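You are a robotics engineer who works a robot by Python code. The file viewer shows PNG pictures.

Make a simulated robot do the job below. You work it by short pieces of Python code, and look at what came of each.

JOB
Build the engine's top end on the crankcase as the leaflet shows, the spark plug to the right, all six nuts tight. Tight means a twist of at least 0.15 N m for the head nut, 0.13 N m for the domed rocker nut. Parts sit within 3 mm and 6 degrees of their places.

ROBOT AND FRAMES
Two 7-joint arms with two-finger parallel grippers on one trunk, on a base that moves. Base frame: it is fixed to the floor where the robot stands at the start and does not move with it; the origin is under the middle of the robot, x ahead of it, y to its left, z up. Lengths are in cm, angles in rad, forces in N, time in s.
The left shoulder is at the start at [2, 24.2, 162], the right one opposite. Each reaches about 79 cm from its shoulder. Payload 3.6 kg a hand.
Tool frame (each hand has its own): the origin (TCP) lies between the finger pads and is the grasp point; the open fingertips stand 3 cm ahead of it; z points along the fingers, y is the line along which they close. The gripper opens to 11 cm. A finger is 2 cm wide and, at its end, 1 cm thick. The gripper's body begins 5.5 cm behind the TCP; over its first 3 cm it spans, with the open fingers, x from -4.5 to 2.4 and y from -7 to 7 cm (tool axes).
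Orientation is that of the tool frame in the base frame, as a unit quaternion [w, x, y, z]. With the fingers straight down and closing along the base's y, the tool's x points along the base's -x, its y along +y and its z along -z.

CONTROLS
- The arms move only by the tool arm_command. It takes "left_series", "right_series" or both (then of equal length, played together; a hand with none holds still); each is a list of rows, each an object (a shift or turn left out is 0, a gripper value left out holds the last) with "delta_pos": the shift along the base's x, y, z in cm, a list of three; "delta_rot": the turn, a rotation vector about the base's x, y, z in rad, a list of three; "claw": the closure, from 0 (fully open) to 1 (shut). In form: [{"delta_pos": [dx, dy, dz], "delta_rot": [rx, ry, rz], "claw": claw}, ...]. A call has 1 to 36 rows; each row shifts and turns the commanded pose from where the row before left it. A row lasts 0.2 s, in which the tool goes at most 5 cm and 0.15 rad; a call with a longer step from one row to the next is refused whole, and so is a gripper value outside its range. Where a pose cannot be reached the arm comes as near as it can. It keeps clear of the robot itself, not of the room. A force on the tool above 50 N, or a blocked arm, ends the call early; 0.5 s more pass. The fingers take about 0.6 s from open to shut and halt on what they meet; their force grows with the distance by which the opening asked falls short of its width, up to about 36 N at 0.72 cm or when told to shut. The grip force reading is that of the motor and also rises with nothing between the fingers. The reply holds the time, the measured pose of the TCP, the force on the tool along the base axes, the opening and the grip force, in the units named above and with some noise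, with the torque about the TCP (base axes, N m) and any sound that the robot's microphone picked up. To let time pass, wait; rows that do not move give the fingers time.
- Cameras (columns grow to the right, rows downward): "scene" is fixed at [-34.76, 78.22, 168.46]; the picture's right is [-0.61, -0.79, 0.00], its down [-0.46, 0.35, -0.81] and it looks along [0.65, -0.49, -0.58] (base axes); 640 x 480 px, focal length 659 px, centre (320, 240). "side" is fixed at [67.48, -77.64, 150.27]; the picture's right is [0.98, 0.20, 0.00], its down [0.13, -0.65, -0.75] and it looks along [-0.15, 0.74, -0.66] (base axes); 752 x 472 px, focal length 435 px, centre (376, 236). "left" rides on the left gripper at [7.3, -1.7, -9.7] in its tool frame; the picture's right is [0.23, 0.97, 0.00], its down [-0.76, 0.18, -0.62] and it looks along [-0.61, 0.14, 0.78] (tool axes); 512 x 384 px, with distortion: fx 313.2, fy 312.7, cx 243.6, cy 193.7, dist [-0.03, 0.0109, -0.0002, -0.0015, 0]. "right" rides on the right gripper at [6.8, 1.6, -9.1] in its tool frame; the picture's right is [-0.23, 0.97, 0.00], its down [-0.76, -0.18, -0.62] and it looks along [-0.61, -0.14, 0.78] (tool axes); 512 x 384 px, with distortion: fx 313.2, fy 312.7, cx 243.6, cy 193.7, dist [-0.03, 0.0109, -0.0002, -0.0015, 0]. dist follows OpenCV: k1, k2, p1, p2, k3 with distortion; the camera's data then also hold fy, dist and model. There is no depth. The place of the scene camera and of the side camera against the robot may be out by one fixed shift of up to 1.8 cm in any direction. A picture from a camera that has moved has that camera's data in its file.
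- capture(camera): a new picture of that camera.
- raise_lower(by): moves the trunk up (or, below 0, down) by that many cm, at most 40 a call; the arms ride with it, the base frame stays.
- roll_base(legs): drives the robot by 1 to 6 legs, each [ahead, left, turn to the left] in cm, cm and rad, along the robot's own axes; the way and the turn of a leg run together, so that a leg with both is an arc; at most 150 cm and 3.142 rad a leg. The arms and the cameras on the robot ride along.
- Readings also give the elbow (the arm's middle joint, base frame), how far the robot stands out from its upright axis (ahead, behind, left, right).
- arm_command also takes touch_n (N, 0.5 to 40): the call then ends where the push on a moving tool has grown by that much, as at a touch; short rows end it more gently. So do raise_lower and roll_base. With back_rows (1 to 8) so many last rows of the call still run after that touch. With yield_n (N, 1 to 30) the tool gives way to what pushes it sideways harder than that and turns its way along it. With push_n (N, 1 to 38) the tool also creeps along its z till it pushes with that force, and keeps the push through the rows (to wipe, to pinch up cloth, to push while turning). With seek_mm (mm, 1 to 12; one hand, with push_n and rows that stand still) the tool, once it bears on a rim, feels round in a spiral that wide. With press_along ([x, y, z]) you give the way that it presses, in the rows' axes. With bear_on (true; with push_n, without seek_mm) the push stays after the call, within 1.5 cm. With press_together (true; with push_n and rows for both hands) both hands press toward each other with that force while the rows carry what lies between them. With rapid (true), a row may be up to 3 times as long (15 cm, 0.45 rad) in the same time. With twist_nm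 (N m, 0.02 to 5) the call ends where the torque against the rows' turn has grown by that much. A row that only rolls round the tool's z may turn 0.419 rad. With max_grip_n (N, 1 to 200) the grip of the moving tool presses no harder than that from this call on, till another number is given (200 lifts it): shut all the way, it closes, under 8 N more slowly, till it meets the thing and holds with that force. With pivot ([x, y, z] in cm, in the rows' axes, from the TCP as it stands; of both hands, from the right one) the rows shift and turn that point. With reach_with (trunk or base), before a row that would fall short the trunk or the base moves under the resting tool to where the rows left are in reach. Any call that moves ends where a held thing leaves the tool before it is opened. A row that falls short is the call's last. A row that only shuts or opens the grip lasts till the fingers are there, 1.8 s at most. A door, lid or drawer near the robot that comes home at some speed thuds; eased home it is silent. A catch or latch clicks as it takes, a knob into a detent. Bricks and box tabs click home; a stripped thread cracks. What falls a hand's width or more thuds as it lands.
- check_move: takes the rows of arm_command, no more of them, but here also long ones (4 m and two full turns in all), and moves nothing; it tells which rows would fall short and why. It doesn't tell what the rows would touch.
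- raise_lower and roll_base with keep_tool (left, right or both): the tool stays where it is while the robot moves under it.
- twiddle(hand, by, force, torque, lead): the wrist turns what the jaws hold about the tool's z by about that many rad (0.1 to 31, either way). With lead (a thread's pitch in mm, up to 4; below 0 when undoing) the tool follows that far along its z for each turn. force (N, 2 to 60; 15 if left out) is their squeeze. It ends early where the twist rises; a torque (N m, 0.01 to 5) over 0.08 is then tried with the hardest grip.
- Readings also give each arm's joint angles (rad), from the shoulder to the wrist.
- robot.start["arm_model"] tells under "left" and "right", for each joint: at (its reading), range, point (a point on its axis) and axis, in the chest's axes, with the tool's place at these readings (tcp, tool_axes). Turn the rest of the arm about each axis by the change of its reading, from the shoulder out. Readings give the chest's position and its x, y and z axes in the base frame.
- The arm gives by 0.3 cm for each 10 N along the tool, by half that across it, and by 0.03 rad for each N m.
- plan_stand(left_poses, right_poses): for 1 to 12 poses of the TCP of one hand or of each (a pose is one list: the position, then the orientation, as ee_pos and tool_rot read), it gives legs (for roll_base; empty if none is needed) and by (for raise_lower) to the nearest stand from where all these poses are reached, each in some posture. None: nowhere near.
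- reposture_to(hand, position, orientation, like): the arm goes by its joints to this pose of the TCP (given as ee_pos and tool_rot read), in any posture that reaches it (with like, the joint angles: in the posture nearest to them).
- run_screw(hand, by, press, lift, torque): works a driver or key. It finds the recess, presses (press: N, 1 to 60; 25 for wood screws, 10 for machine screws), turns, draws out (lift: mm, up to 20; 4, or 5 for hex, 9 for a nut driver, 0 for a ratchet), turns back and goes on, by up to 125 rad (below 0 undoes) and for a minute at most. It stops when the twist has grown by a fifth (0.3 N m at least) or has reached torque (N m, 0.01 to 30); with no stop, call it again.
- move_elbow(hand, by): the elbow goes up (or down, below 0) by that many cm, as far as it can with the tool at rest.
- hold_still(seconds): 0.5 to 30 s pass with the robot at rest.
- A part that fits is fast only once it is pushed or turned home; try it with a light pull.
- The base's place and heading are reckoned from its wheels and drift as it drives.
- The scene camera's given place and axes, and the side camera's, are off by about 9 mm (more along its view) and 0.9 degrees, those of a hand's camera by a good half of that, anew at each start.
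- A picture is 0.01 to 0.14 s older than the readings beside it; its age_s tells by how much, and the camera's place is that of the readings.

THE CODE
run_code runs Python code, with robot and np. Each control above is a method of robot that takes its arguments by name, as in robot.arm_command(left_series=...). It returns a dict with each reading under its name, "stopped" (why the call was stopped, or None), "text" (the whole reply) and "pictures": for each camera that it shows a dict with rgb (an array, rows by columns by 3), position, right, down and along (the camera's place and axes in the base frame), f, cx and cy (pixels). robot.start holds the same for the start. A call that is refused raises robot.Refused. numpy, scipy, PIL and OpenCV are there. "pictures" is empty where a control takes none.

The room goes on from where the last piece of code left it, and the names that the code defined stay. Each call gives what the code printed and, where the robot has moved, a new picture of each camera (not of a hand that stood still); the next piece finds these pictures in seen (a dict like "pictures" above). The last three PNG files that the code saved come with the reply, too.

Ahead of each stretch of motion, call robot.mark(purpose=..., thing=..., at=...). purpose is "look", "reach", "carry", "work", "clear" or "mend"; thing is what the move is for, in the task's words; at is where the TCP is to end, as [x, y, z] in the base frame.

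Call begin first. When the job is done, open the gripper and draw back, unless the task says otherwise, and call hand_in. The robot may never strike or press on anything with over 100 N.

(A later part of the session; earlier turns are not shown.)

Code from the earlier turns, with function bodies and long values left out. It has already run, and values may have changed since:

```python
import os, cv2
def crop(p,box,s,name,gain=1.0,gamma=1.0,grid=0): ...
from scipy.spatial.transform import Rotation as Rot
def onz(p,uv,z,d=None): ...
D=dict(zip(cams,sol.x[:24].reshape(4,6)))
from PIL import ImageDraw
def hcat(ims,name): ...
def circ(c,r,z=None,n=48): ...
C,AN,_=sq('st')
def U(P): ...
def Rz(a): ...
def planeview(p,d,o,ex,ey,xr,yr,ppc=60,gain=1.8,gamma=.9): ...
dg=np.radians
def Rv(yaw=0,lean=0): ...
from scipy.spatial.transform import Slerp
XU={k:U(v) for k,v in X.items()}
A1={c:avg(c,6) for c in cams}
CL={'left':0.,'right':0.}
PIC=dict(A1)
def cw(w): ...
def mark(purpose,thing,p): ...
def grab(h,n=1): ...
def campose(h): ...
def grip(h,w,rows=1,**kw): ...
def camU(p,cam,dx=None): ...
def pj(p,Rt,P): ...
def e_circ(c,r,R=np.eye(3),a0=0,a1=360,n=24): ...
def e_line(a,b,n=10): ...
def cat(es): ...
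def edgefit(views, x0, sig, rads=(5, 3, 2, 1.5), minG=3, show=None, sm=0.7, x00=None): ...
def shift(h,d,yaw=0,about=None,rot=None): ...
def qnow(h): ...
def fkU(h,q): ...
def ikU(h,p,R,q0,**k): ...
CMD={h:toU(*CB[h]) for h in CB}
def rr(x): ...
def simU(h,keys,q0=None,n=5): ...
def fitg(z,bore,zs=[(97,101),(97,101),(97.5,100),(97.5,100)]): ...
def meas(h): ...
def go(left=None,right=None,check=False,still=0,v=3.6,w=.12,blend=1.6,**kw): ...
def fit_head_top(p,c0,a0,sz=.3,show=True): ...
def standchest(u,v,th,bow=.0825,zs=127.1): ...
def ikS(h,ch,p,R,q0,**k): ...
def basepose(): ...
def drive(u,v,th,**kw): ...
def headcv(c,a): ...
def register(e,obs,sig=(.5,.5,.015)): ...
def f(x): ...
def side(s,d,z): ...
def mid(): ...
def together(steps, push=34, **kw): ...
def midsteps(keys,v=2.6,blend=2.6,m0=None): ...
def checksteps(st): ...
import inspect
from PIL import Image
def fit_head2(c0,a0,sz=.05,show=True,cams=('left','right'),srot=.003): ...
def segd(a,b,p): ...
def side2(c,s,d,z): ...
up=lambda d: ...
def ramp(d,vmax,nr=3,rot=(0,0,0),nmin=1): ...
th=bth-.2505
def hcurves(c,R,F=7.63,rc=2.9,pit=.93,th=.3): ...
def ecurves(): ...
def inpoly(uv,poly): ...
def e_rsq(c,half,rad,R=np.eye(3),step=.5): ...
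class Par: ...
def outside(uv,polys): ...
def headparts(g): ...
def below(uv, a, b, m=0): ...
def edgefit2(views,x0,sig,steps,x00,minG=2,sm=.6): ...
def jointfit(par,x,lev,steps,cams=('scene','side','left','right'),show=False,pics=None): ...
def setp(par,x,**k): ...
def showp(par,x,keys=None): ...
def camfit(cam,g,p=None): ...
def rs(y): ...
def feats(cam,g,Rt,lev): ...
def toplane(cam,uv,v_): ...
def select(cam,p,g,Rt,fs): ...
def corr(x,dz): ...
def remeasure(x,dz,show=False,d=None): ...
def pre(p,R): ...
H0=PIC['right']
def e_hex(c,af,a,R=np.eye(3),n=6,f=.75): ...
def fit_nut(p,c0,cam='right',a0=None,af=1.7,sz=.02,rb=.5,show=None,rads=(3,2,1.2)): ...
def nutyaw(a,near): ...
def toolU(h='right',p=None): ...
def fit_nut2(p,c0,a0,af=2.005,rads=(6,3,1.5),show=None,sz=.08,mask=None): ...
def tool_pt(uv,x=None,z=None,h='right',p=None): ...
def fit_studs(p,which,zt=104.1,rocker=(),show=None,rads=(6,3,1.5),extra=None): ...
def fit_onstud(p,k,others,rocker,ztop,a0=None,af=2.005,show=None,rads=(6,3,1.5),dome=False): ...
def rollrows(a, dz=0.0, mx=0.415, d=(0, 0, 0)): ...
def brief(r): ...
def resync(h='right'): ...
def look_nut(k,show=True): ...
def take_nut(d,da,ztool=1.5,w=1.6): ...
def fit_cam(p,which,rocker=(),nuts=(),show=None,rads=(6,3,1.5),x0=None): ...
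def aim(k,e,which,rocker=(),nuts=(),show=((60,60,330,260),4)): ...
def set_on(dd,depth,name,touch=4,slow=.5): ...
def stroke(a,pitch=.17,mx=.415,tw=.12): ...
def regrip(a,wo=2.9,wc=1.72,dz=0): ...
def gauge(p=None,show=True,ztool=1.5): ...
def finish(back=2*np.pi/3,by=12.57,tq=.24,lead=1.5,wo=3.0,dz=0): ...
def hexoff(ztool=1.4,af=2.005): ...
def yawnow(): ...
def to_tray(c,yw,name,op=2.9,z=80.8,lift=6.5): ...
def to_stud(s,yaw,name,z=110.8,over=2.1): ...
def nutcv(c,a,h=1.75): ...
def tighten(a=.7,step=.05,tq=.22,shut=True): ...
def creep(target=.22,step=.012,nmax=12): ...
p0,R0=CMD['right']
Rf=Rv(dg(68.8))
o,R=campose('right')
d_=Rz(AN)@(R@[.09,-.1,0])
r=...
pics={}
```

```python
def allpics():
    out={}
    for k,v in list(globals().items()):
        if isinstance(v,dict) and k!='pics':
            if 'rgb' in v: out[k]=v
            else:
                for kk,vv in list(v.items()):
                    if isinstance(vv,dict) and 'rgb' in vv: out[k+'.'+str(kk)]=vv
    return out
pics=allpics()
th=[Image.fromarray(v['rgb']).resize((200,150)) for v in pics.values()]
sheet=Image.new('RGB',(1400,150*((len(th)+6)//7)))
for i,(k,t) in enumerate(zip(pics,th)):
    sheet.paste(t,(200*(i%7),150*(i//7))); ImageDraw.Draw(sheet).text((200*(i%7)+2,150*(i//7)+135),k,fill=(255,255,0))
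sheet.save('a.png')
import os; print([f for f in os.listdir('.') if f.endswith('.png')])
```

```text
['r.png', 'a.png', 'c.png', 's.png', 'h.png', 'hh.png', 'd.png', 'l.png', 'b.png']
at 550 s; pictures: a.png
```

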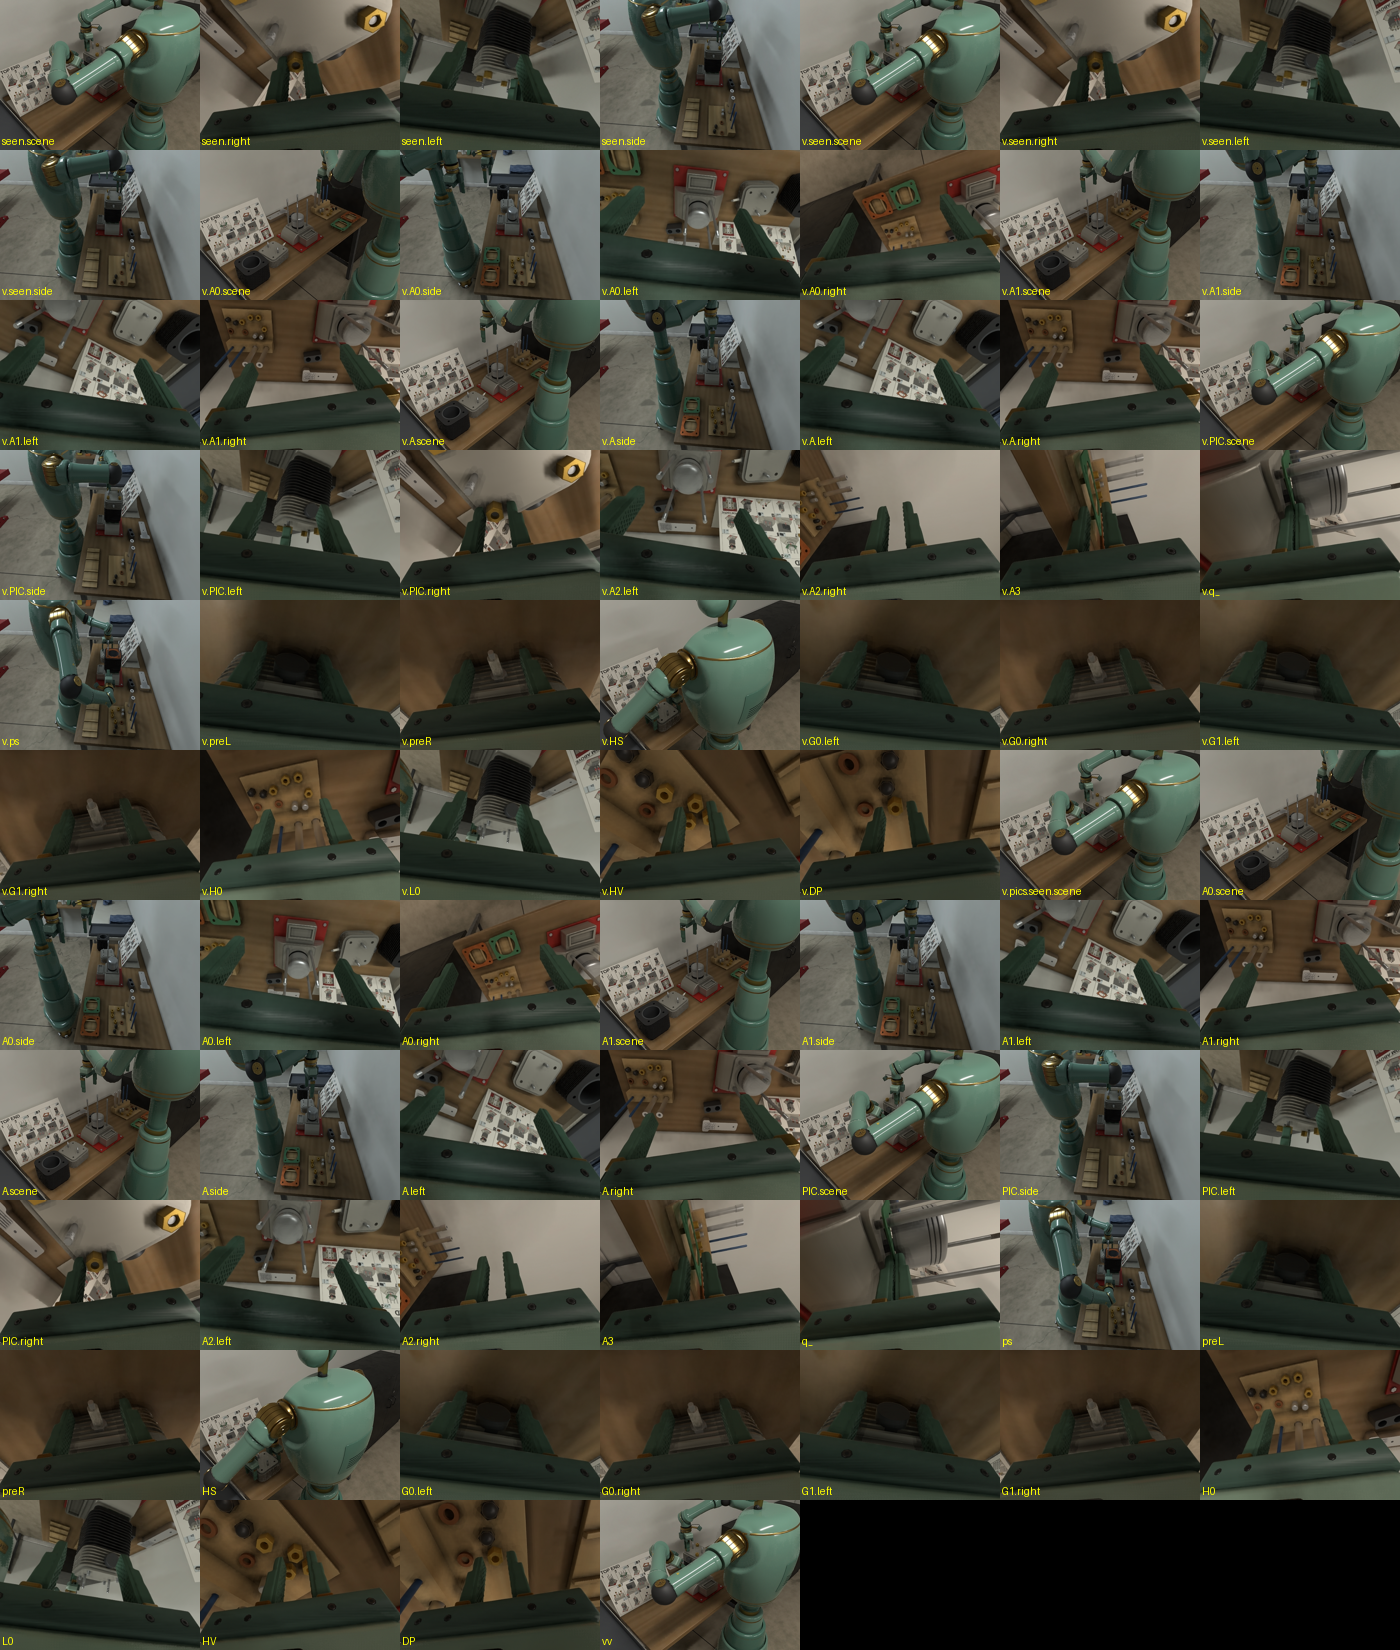

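```python
del pics
im=Image.open('hh.png'); a=np.array(im.convert('RGB'))
hcat([Image.fromarray(a[0:620,640:1024]).rotate(-125,expand=True,resample=Image.BICUBIC).resize((900,900)),Image.fromarray(a[0:620,1024:1410]).rotate(120,expand=True,resample=Image.BICUBIC).resize((900,900))],'b.png')
c=crop(A1['left'],(180,100,430,270),5,None,1.2).rotate(200,resample=Image.BICUBIC); c.save('a.png')
hcat([crop(A1['right'],(230,110,350,210),5.5,None,2.2,.8,10),crop(H0,(420,120,512,220),5.5,None,2.2,.8,10)],'c.png')
```

```text
at 550 s; pictures: b.png, a.png, c.png
```

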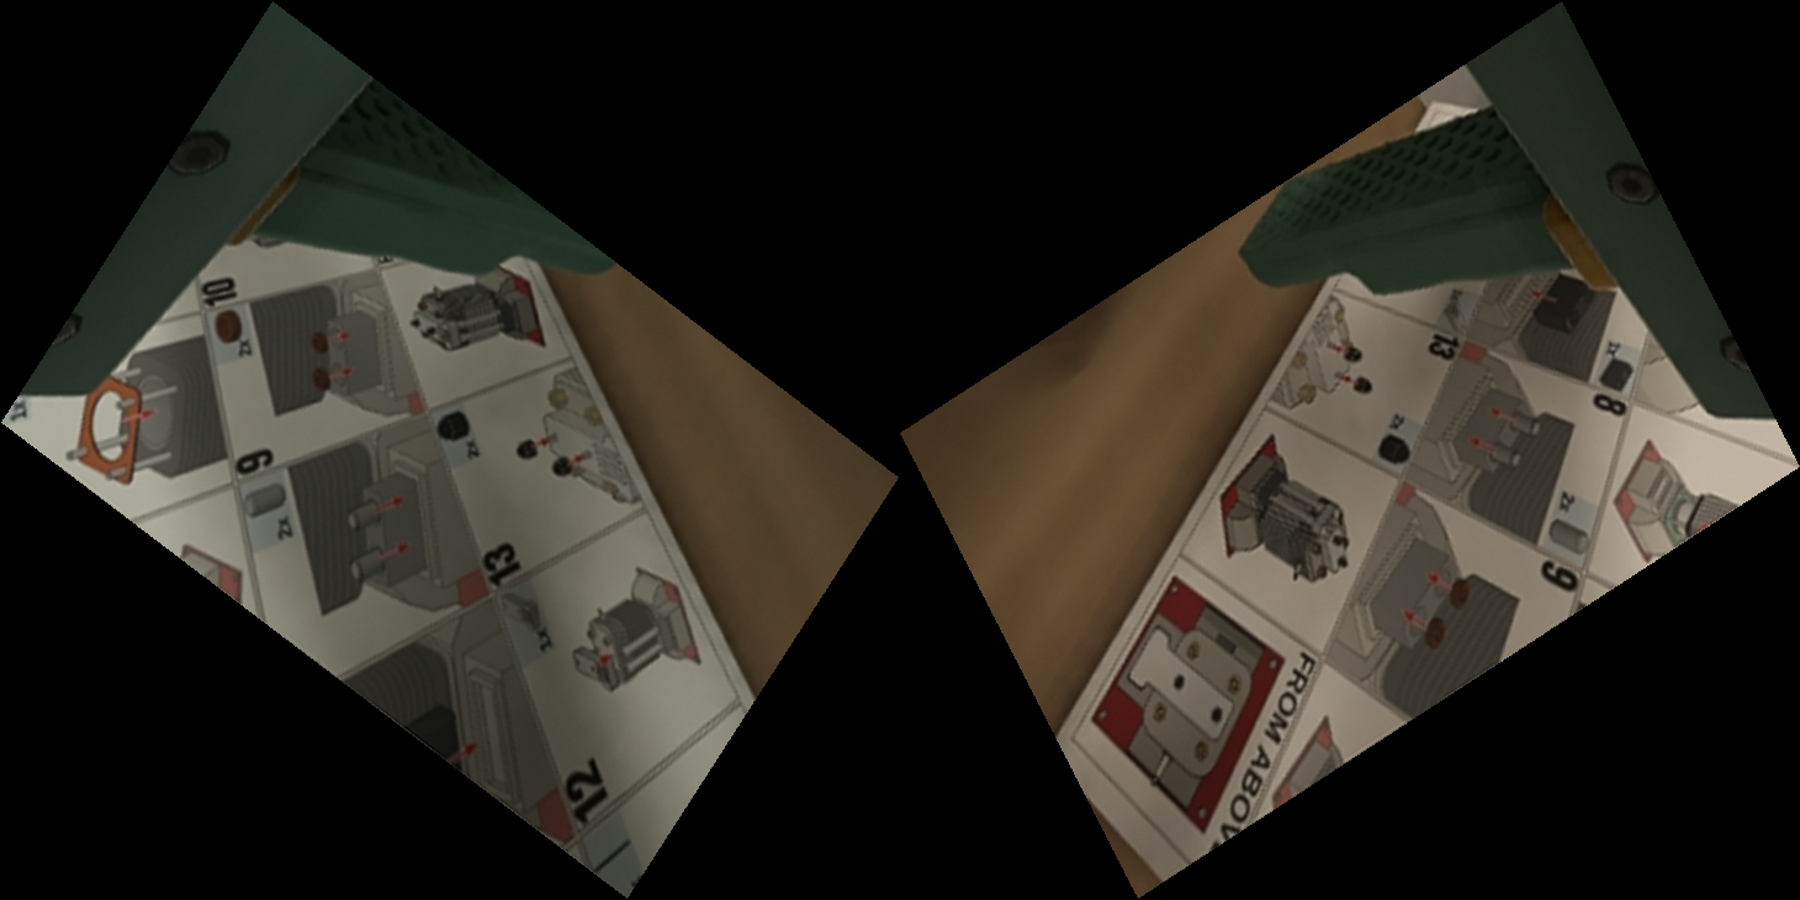

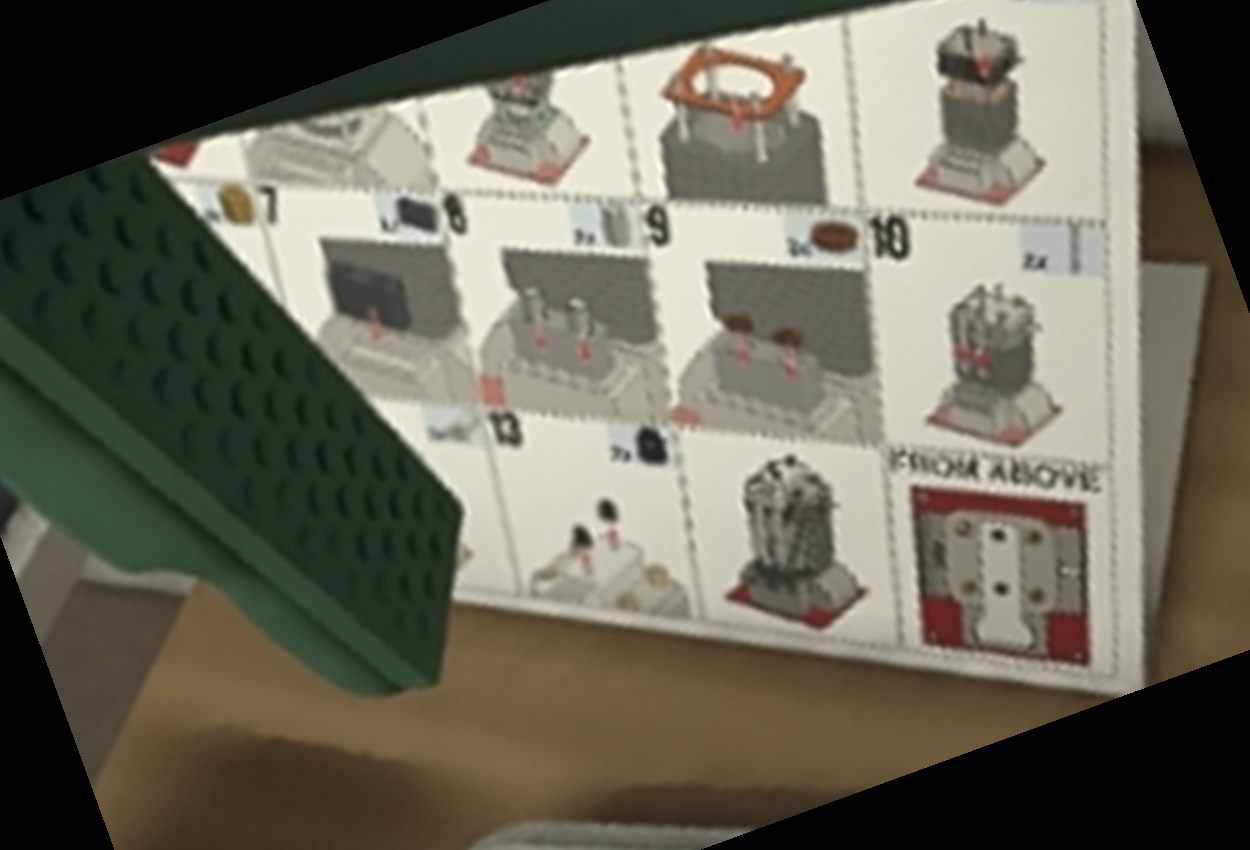

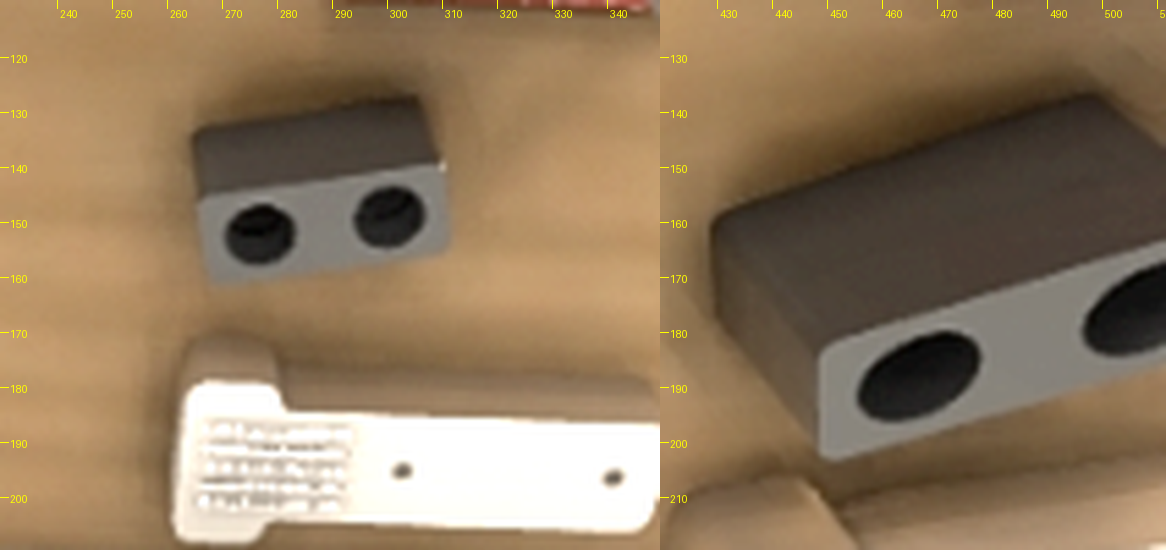

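```python
r=brief(robot.arm_command(right_series=[dict(delta_pos=[0,0,0],claw=cw(2.9))]))
resync(); CL['right']=cw(2.9); p0,R0=CMD['right']
BK=(np.array(XU['bkL'])+np.array(XU['bkR']))/2; bya=np.arctan2(*(np.array(XU['bkL'])-np.array(XU['bkR']))[[1,0]])-np.pi/2; print(BK,np.degrees(bya))
LEAN=dg(14); Rb=Rv(bya,LEAN)
def tcp_for(tip,R): return np.array(tip,float)-3*R[:,2]
def boxd(P,c,h): return np.linalg.norm(np.maximum(abs(P-c)-h,0),axis=-1)
def eng_d(P):
    P=np.atleast_2d(P); d1=np.hypot(np.maximum(np.linalg.norm(np.maximum(abs(P[:,:2])-4.6,0),axis=1)-3,0),np.maximum(P[:,2]-102.8,0))
    d2=boxd(P,np.array([0,-10,99.5]),np.array([.7,2.4,.9])); d3=boxd(P,np.array([0,0,104.9]),np.array([4.6,.4,2.2])); d4=boxd(P,np.array([0,0,103.7]),np.array([5.7,5.7,1]))
    return np.minimum.reduce([d1,d2,d3,d4])
def clear_path(keys,h='right',n=5,q0=None,obst=eng_d):
    q=qnow(h) if q0 is None else np.array(q0); p0,R0=CMD[h]
    body=np.array([[x,y,z] for x in (-2.4,2.4) for y in (-7,-3.5,0,3.5,7) for z in (-5.5,-9.5)]+[[-4.5,y,z] for y in (-2,2) for z in (-6.3,-10.3)])
    for k in keys:
        p1,R1=np.array(k[0],float),k[1]; sl=Slerp([0,1],Rot.from_matrix([R0,R1])); m=[99]*4
        for s in np.linspace(0,1,n+1)[1:]:
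            p,R=p0+(p1-p0)*s,sl(s).as_matrix(); q,e=ikU(h,p,R,q,wq=.05); P=fkU(h,q)[2]
            fa=P[3]+(P[5]-P[3])*np.linspace(0,1,10)[:,None]
            m=np.minimum(m,[obst(fa).min()-4.4,obst(P[5])[0]-5.3,obst(p+body@R.T).min(),obst(p+np.array([[7.6,1.6,-10]])@R.T)[0]-2.4])
        print(np.round(p1,1),'e %.2f'%e,np.round(q,2),'el',np.round(P[3]),'room fore/wrist/body/cam',np.round(m,1)); p0,R0=p1,R1
    return q
hov=tcp_for(BK+[0,0,1.6],Rb)
keys=[(p0+[0,0,2.5],R0,None,2),(p0+[1.5,0,5],R0),([14,-9,110.5],Rv(dg(35),LEAN*.4),7),([17,-13,100],Rv(bya,LEAN*.7),9.6),(hov+[.3,-.8,5],Rb),(hov,Rb,None,2)]
Rp=Rv(0,LEAN); hp=tcp_for([-11.2,0,85.5],Rp)
clear_path(keys+[(hov+[0,0,-3.9],Rb),(hov+[0,-3,3],Rb),([8,-24,90],Rv(dg(6),LEAN)),([-10,-20,91],Rp),(hp+[-1,-6,1],Rp),(hp,Rp),(hp+[0,0,-3],Rp)])
go(right=keys,check=True);
```

```text
t 550.3 stop None U [  4.64   4.74 106.28] F [-0.5, -0.3, -0.9] M [0.04, 0.0, -0.01] w 2.92 g 0.1 q [1.815, 0.094, -1.885, 1.408, 2.251, -1.562, 0.667] []
[ 16.999 -10.897  78.922] 12.178327300496829
[  4.7   4.7 108.8] e 0.00 [ 1.86  0.1  -1.87  1.41  2.31 -1.6   0.67] el [ -3. -22. 134.] room fore/wrist/body/cam [14.8 13.9  5.6  7.4]
[  6.2   4.7 111.3] e 0.00 [ 1.89  0.09 -1.85  1.34  2.37 -1.67  0.64] el [ -4. -22. 135.] room fore/wrist/body/cam [17.3 16.4  8.   9.9]
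[ 14.   -9.  110.5] e 0.00 [ 1.92  0.44 -1.95  1.43  2.25 -1.5   0.88] el [ -4. -33. 135.] room fore/wrist/body/cam [18.9 18.   9.  12. ]
[ 17. -13. 100.] e 0.00 [ 1.76  0.47 -2.07  1.37  1.97 -1.22  1.15] el [ -4. -34. 130.] room fore/wrist/body/cam [13.7 12.8  5.5  6.1]
[ 16.6 -11.9  88.4] e 0.00 [ 1.52  0.38 -2.12  1.23  1.68 -0.95  1.18] el [ -3. -31. 123.] room fore/wrist/body/cam [4.7 3.8 3.1 2.6]
[ 16.3 -11.1  83.4] e 0.00 [ 1.41  0.3  -2.12  1.08  1.64 -0.87  1.13] el [ -4. -29. 119.] room fore/wrist/body/cam [2.9 2.  2.7 1.8]
[ 16.3 -11.1  79.5] e 0.00 [ 1.3   0.24 -2.1   0.91  1.65 -0.82  1.03] el [ -5. -27. 116.] room fore/wrist/body/cam [2.9 2.  2.7 1.8]
[ 16.3 -14.1  86.4] e 0.00 [ 1.49  0.42 -2.13  1.23  1.64 -0.9   1.15] el [ -4. -33. 122.] room fore/wrist/body/cam [3.4 2.5 2.8 2.4]
[  8. -24.  90.] e 0.00 [ 1.65  0.82 -2.24  1.79  1.37 -0.96  1.5 ] el [ -8. -44. 126.] room fore/wrist/body/cam [6.5 5.6 3.9 4.3]
[-10. -20.  91.] e 0.00 [ 1.52  0.84 -2.27  2.39  1.05 -1.44  2.39] el [ -9. -45. 123.] room fore/wrist/body/cam [9.3 8.4 3.  8.7]
[-12.9  -6.   89.4] e 0.00 [ 1.4   0.3  -2.13  2.18  1.28 -1.65  2.74] el [ -4. -29. 119.] room fore/wrist/body/cam [ 6.6  5.9  2.4 12.3]
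[-11.9   0.   88.4] e 0.00 [ 1.37  0.13 -2.07  1.98  1.35 -1.63  2.69] el [ -4. -24. 118.] room fore/wrist/body/cam [ 4.6  4.5  1.5 11.7]
[-11.9   0.   85.4] e 0.00 [ 1.3   0.12 -2.09  1.9   1.27 -1.58  2.65] el [ -5. -24. 116.] room fore/wrist/body/cam [ 3.   3.7  1.5 11.7]
18 rows: every row is in reach
at 550 s; pictures: scene, right, side
```

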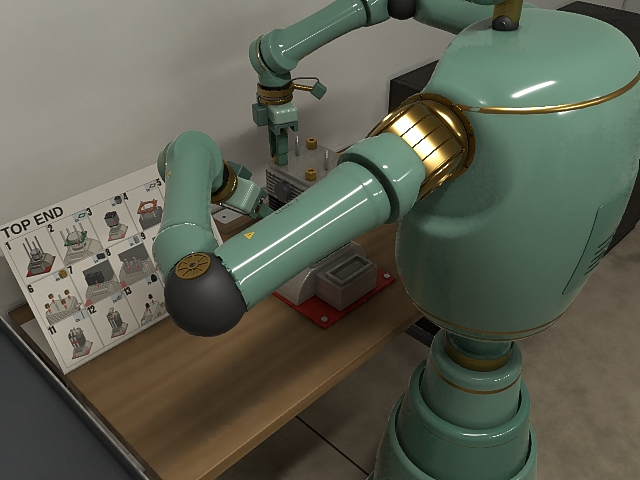

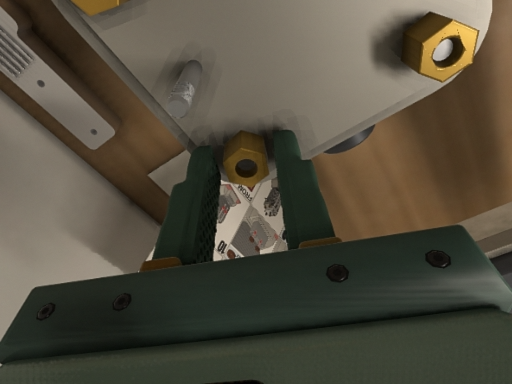

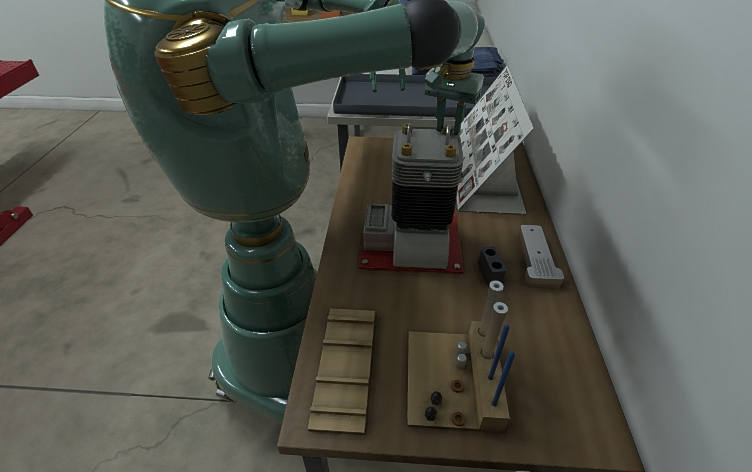

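```python
mark('reach','tappet block',hov+[0,0,-3.9])
r=go(right=keys,still=2); grab('right',8)
def fit_block(p,c0,a0,show=((90,40,400,240),4),rads=(7,3,1.5),sz=.15,R0=None,fix=None,sig=None):
    Rt=camU(p,'right')
    def f(x):
        R=Rot.from_rotvec([x[8],x[9],0]).as_matrix()@Rz(x[3]); c=x[:3]
        es=[e_circ(c+R@[0,s*x[4],0],x[5],R,n=24) for s in (1,-1)]+[e_line(c+R@[s*x[6],-3.3,0],c+R@[s*x[6],3.3,0],14) for s in (1,-1)]
        if fix is None: es+=[e_line(c+R@[-1.2,s*x[7],0],c+R@[1.2,s*x[7],0],6) for s in (1,-1)]
        es+=[e_line(c+R@[-x[6],-3.3,-x[10]],c+R@[-x[6],3.3,-x[10]],10)]
        return (Rt,)+cat(es)
    x0=[c0[0],c0[1],c0[2],a0,2.2,1.2,1.65,4.1,0,0,4.9] if fix is None else [c0[0],c0[1],c0[2],a0]+list(fix[4:8])+[0,0,fix[10]]
    return edgefit([(p,f)],x0,sig or [.3,.3,sz,.03,.01,.05,.08,.08,.002,.002,.15],rads=rads,minG=1.5,show=[show] if show else None)[0]
xb=fit_block(PIC['right'],BK,bya); print(xb)
```

```text
t 554.4 stopped: None
  right U [ 16.079 -10.812  83.4  ] F [0.0, -0.5, 0.4] M [0.0, -0.01, 0.01] w 9.6 g 0.1 q [1.408, 0.304, -2.119, 1.091, 1.635, -0.871, 1.145]
  > right joints allow a turn about the tool's z of: [1.92, -4.014]
  > stops so far: 1, the hardest at 63 N
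   right cam-pose [ 16.124 -10.912  83.431] minus cmd [-0.166  0.139 -0.003] [ 0.005  0.001 -0.003]
fit: n 97 med|r| 0.07 px
[ 16.975 -10.777  79.098   0.214   2.199   1.233   1.801   4.187  -0.     -0.      5.054]
at 554 s; pictures: scene, right, side, a.png
```

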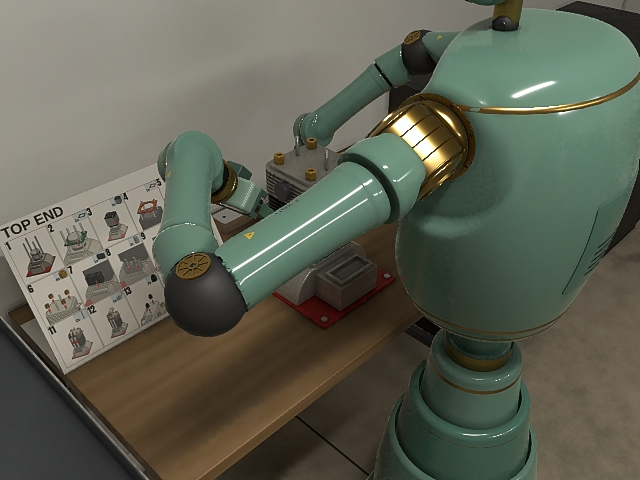

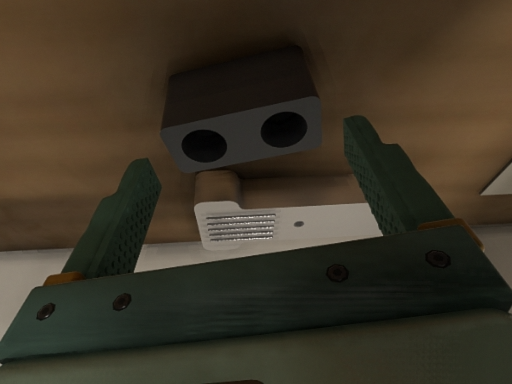

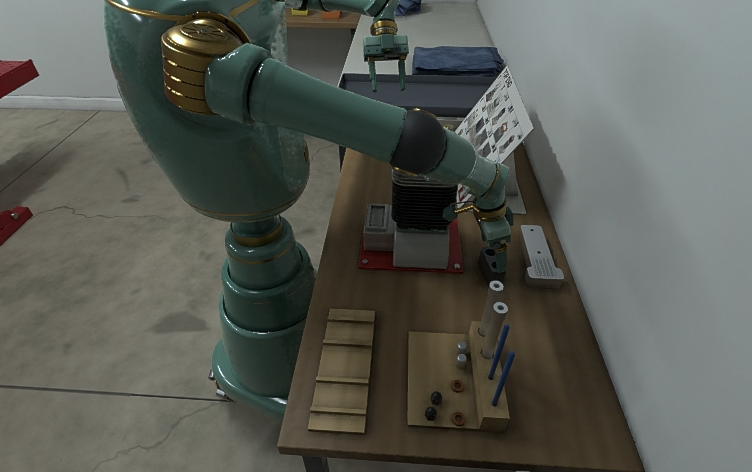

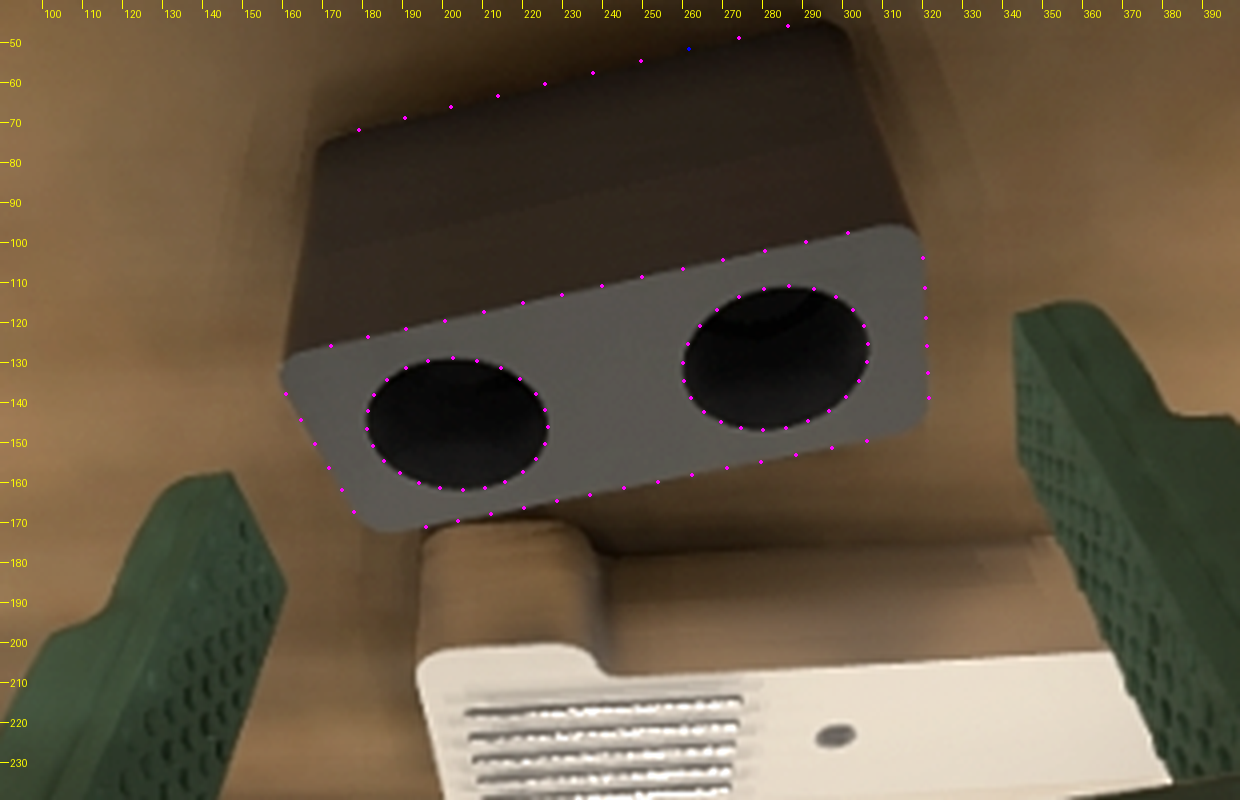

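```python
ps=[robot.capture(camera='right')['pictures']['right']['rgb'].astype(float) for i in range(30)]; m=np.mean(ps,0)
def enh(m,box,s,lo,hi):
    a=np.clip((m[box[1]:box[3],box[0]:box[2]].mean(2)-lo)/(hi-lo),0,1)*255
    return Image.fromarray(a.astype(np.uint8)).resize((int((box[2]-box[0])*s),int((box[3]-box[1])*s)),Image.BICUBIC).convert('RGB')
box=(170,100,320,175); im=enh(m,box,8,2,22); dr=ImageDraw.Draw(im); Rt=camU(PIC['right'],'right')
for s in (1,-1):
    c=xb[:3]+Rz(xb[3])@[0,2.2*s,0]
    for dpt,rad,col in ((1.4,1.233,(255,0,0)),(1.4,.85,(0,255,0))):
        for a in (pj(PIC['right'],Rt,circ(c-[0,0,dpt],rad,n=40))+.5-box[:2])*8: dr.ellipse([a[0]-1,a[1]-1,a[0]+1,a[1]+1],fill=col)
im.save('a.png'); BP=PIC['right']; BP['ep']=4
```

```text
at 554 s; pictures: a.png
```

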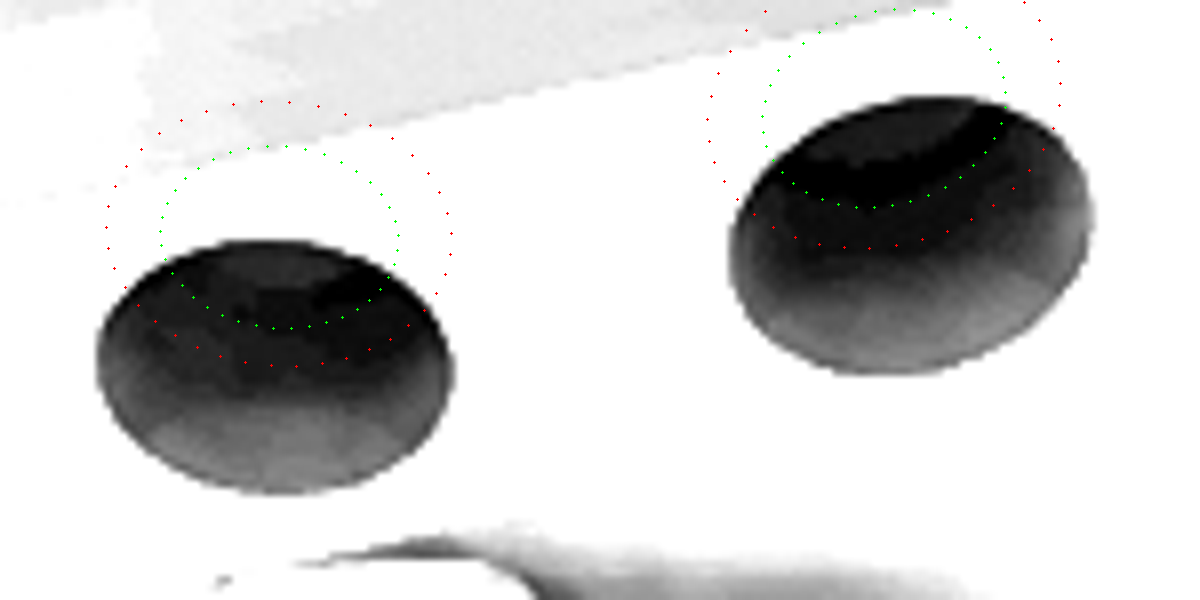

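```python
p,R=campose('right'); tip=p+3*R[:,2]; d_=xb[:3]+[0,0,-2.3]-tip; ya=np.arctan2(R[1,1],R[0,1])-np.pi/2; print(d_,xb[3]-ya)
tg=shift('right',d_,yaw=xb[3]-ya,about=tip)
r=go(right=[(tg[0]+[0,0,2.3],tg[1],None,1.5),(tg[0],tg[1],None,1.5)],blend=1)
r=grip('right',7.5); grab('right',8)
xg=fit_block(PIC['right'],xb[:3],xb[3],fix=xb,rads=(6,3,1.5),show=((90,60,400,260),4)); p,R=campose('right'); print(xg[:4],(xg[:3]-p)@R)
```

```text
[ 0.144 -0.032 -3.722] 0.004553164243793095
t 555.5 stopped: None
  right U [ 16.325 -11.168  79.64 ] F [-1.0, -0.9, 0.3] M [0.04, 0.02, 0.03] w 9.6 g 0.2 q [1.3, 0.25, -2.086, 0.923, 1.642, -0.824, 1.025]
  > right joints allow a turn about the tool's z of: [2.094, -4.014]
  > stops so far: 1, the hardest at 63 N
   right cam-pose [ 16.213 -11.092  79.612] minus cmd [-0.222 -0.007 -0.099] [ 0.004  0.001 -0.   ]
t 556.1 stopped: None
  right U [ 16.302 -11.114  79.65 ] F [-1.0, 1.0, 0.7] M [-0.04, -0.04, 0.02] w 8.39 g 31.9 q [1.299, 0.248, -2.084, 0.92, 1.644, -0.822, 1.021]
  > right joints allow a turn about the tool's z of: [2.094, -4.014]
  > stops so far: 1, the hardest at 63 N
   right cam-pose [ 16.403 -11.123  79.654] minus cmd [-0.032 -0.038 -0.058] [0.006 0.003 0.   ]
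fit: n 84 med|r| 0.07 px
[ 17.056 -10.958  79.005   0.216] [-0.497  0.017  0.792]
at 556 s; pictures: scene, right, side, a.png
```

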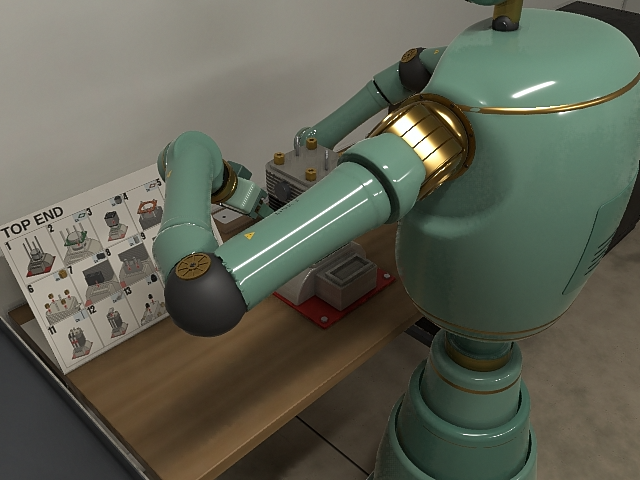

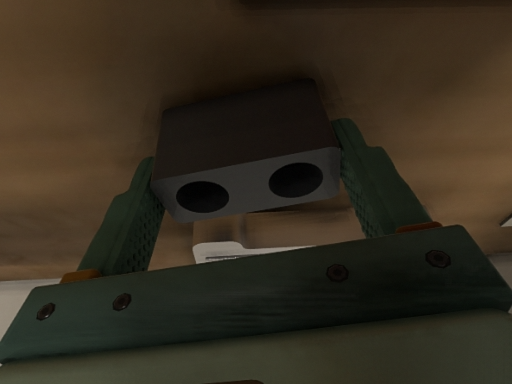

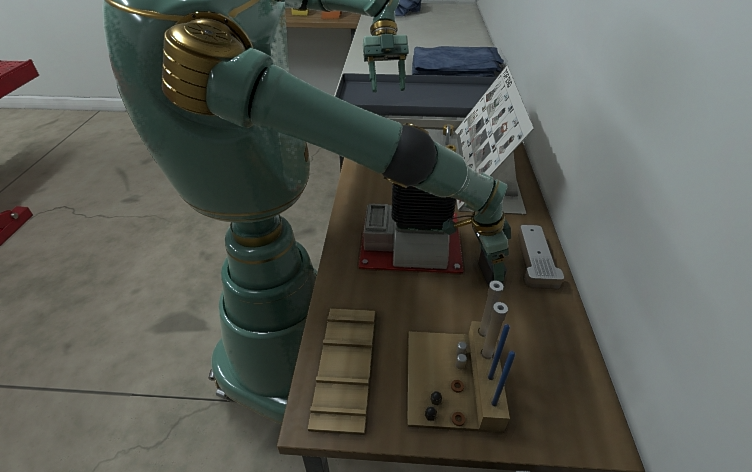

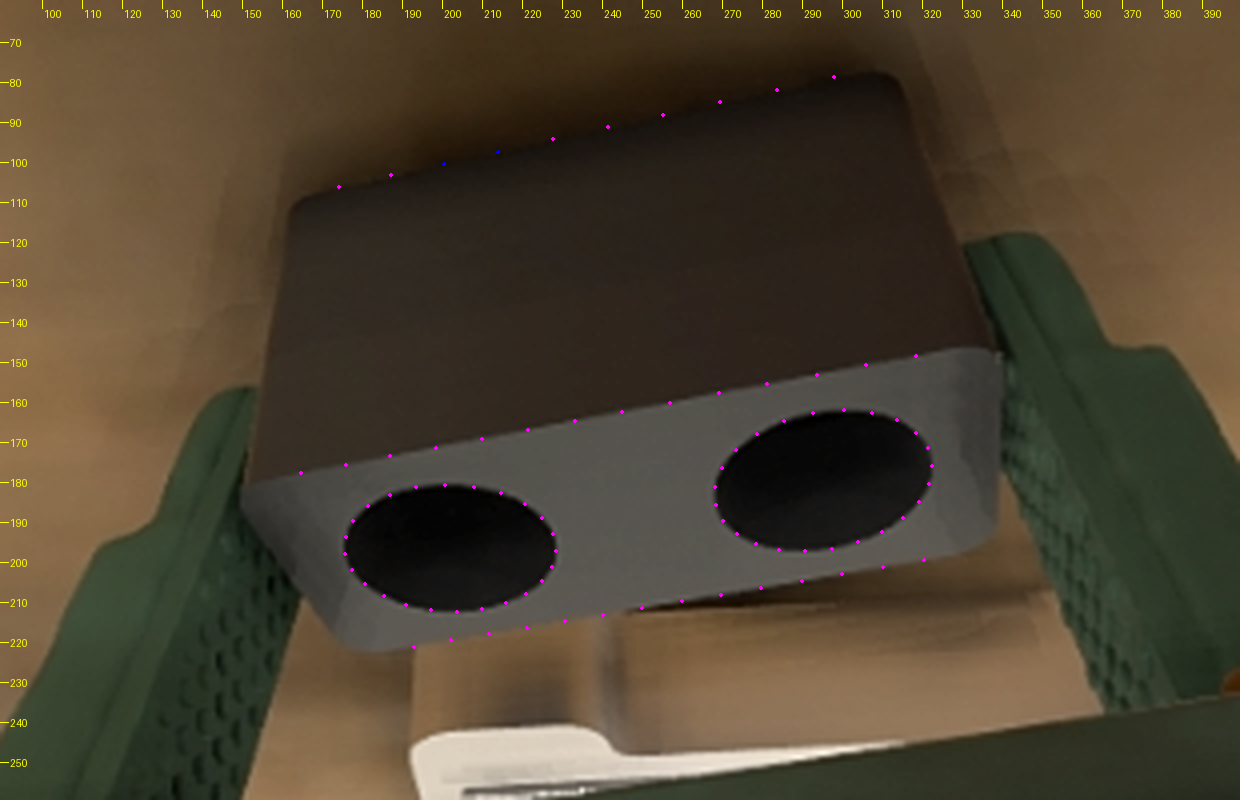

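```python
EB=(xg[:3]-p)@R; RB_=R.T@Rz(xg[3])   # block in the tool
p0,R0=CMD['right']; Rp=RB_.T.copy(); Rp=Rz(0)@RB_.T; print(Rot.from_matrix(Rp@Rv(0,LEAN).T).as_rotvec())
Rp=Rv(0,LEAN); hp=np.array([-11.2,0,89.1])-Rp@EB; print(hp)
keys=[(p0+[0,-.3,3],R0,None,2),([14.5,-17,85.5],Rv(dg(8),LEAN)),([6,-21,86.5],Rv(dg(4),LEAN)),([-6,-20.5,87],Rp),([-12.6,-16,89],Rp),([-12.6,-7,90.3],Rp),(hp,Rp,None,2.4)]
clear_path(keys); r=go(right=keys,check=True)
if 'every row' in r['text']:
    mark('carry','tappet block to the pocket',hp+[0,0,-3.6]); r=go(right=keys,still=2,v=3.2); grab('right',8); grab('left',8)
    crop(PIC['right'],(90,0,420,250),3.8,'a.png',1.8,.9,20)
```

```text
[0.006 0.001 0.001]
[-11.874  -0.017  89.748]
[ 16.4 -11.4  82.7] e 0.00 [ 1.38  0.3  -2.1   1.05  1.64 -0.87  1.1 ] el [ -4. -29. 118.] room fore/wrist/body/cam [3.1 2.2 2.9 1.9]
[ 14.5 -17.   85.5] e 0.00 [ 1.49  0.5  -2.15  1.34  1.54 -0.88  1.29] el [ -5. -35. 122.] room fore/wrist/body/cam [3.8 2.9 2.9 3. ]
[  6.  -21.   86.5] e 0.00 [ 1.54  0.73 -2.22  1.78  1.25 -0.98  1.7 ] el [ -7. -42. 124.] room fore/wrist/body/cam [5.1 4.2 4.  5.1]
[ -6.  -20.5  87. ] e 0.00 [ 1.46  0.82 -2.25  2.18  1.   -1.28  2.22] el [ -9. -44. 122.] room fore/wrist/body/cam [5.5 4.6 2.5 7.8]
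[-12.6 -16.   89. ] e 0.00 [ 1.4   0.66 -2.23  2.36  1.05 -1.57  2.58] el [ -7. -40. 120.] room fore/wrist/body/cam [ 9.6  8.7  4.6 12.9]
[-12.6  -7.   90.3] e 0.00 [ 1.41  0.35 -2.1   2.22  1.29 -1.67  2.72] el [ -4. -31. 119.] room fore/wrist/body/cam [ 7.1  6.2  2.2 12.4]
[-11.9  -0.   89.7] e 0.00 [ 1.38  0.15 -2.03  2.01  1.39 -1.67  2.69] el [ -4. -24. 118.] room fore/wrist/body/cam [ 5.4  5.1  1.4 11.7]
19 rows: every row is in reach
t 560.6 stopped: None
  right U [-11.943  -0.163  89.79 ] F [0.4, -0.9, -6.5] M [-0.03, 0.01, 0.01] w 8.38 g 31.6 q [1.319, 0.176, -1.974, 2.021, 1.393, -1.747, 2.686]
  > right joints allow a turn about the tool's z of: [0.349, -5.76]
  > stops so far: 1, the hardest at 63 N
   right cam-pose [-11.921  -0.146  89.861] minus cmd [-0.047 -0.129  0.113] [ 0.     0.    -0.001]
at 561 s; pictures: scene, right, side, a.png
```

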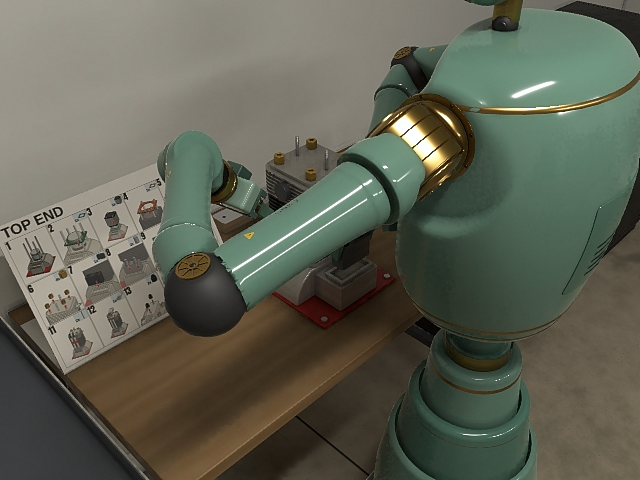

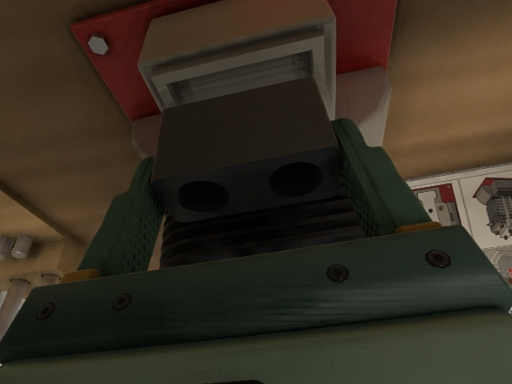

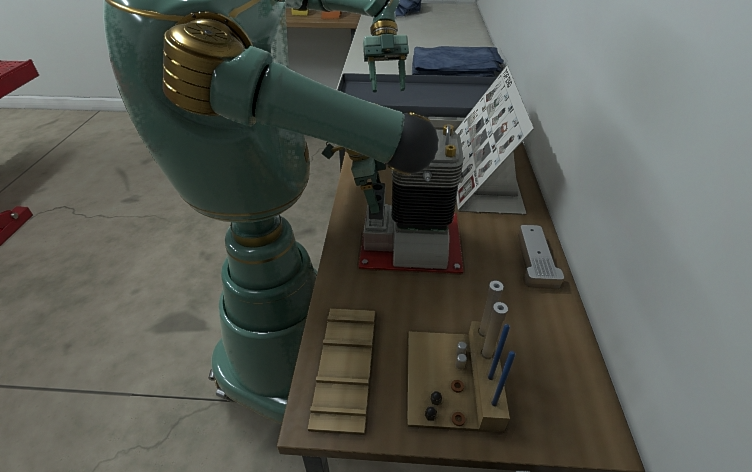

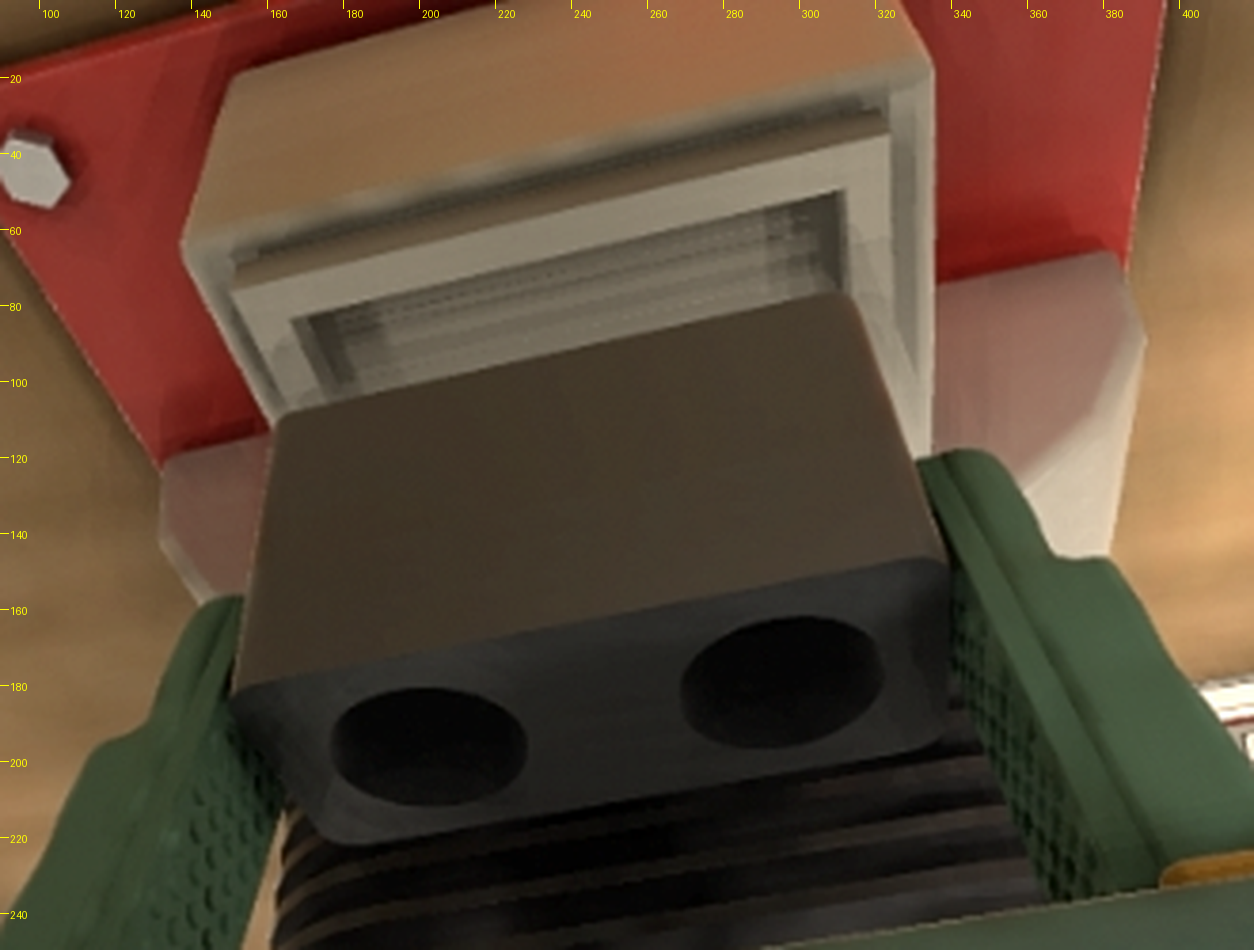

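```python
def fit_pocket(p,show=((80,0,400,130),4),rads=(6,3,1.5),umax=-11.6):
    def f(x):
        Rt=camU(p,'right',np.r_[x[:3],0,0,x[3]]); z=81.63; w=x[4]
        es=[e_line([-13.7,-4.5,z],[-13.7,4.5,z],16),e_line([-13.7+w,-3.9,z],[-13.7+w,3.9,z],16)]
        for s in (1,-1): es+=[e_line([-13.5,s*4.88,z],[umax,s*4.88,z],7),e_line([-12.9,s*(4.88-w),z],[umax,s*(4.88-w),z],7)]
        es+=[e_hex(np.array(XU['bNR']),x[5],x[6],n=3)]
        return (Rt,)+cat(es)
    best=None
    return edgefit([(p,f)],[0,0,0,0,.6,1.2,BA],[.3,.3,.15,.005,.1,.1,.2],rads=rads,minG=1.2,show=[show] if show else None)
Rt=camU(PIC['right'],'right'); a_,b_=[U(onz(PIC['right'],uv,75.22,D['right'])) for uv in ((93.5,36.5),(102.5,37.5))]; BA=np.arctan2(*(b_-a_)[[1,0]])+np.pi/2
xp_,sd=fit_pocket(PIC['right']); print(xp_,sd)
p,R=campose('right'); Q=Rz(xp_[3]); t=camU(PIC['right'],'right')[1]
bt=t+xp_[:3]+Q@(p+R@EB-t); Rb_=Q@R@RB_; bb=bt-5.03*Rb_[:,2]; print('block bottom',bb,Rot.from_matrix(Rb_).as_rotvec())
```

```text
fit: n 78 med|r| 0.17 px
[ 0.045 -0.004 -0.189 -0.004  0.645  1.227  2.631] [0.013 0.011 0.019 0.001 0.006 0.019 0.043]
block bottom [-11.204  -0.207  83.994] [-0.006 -0.001 -0.005]
at 561 s; pictures: a.png
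```

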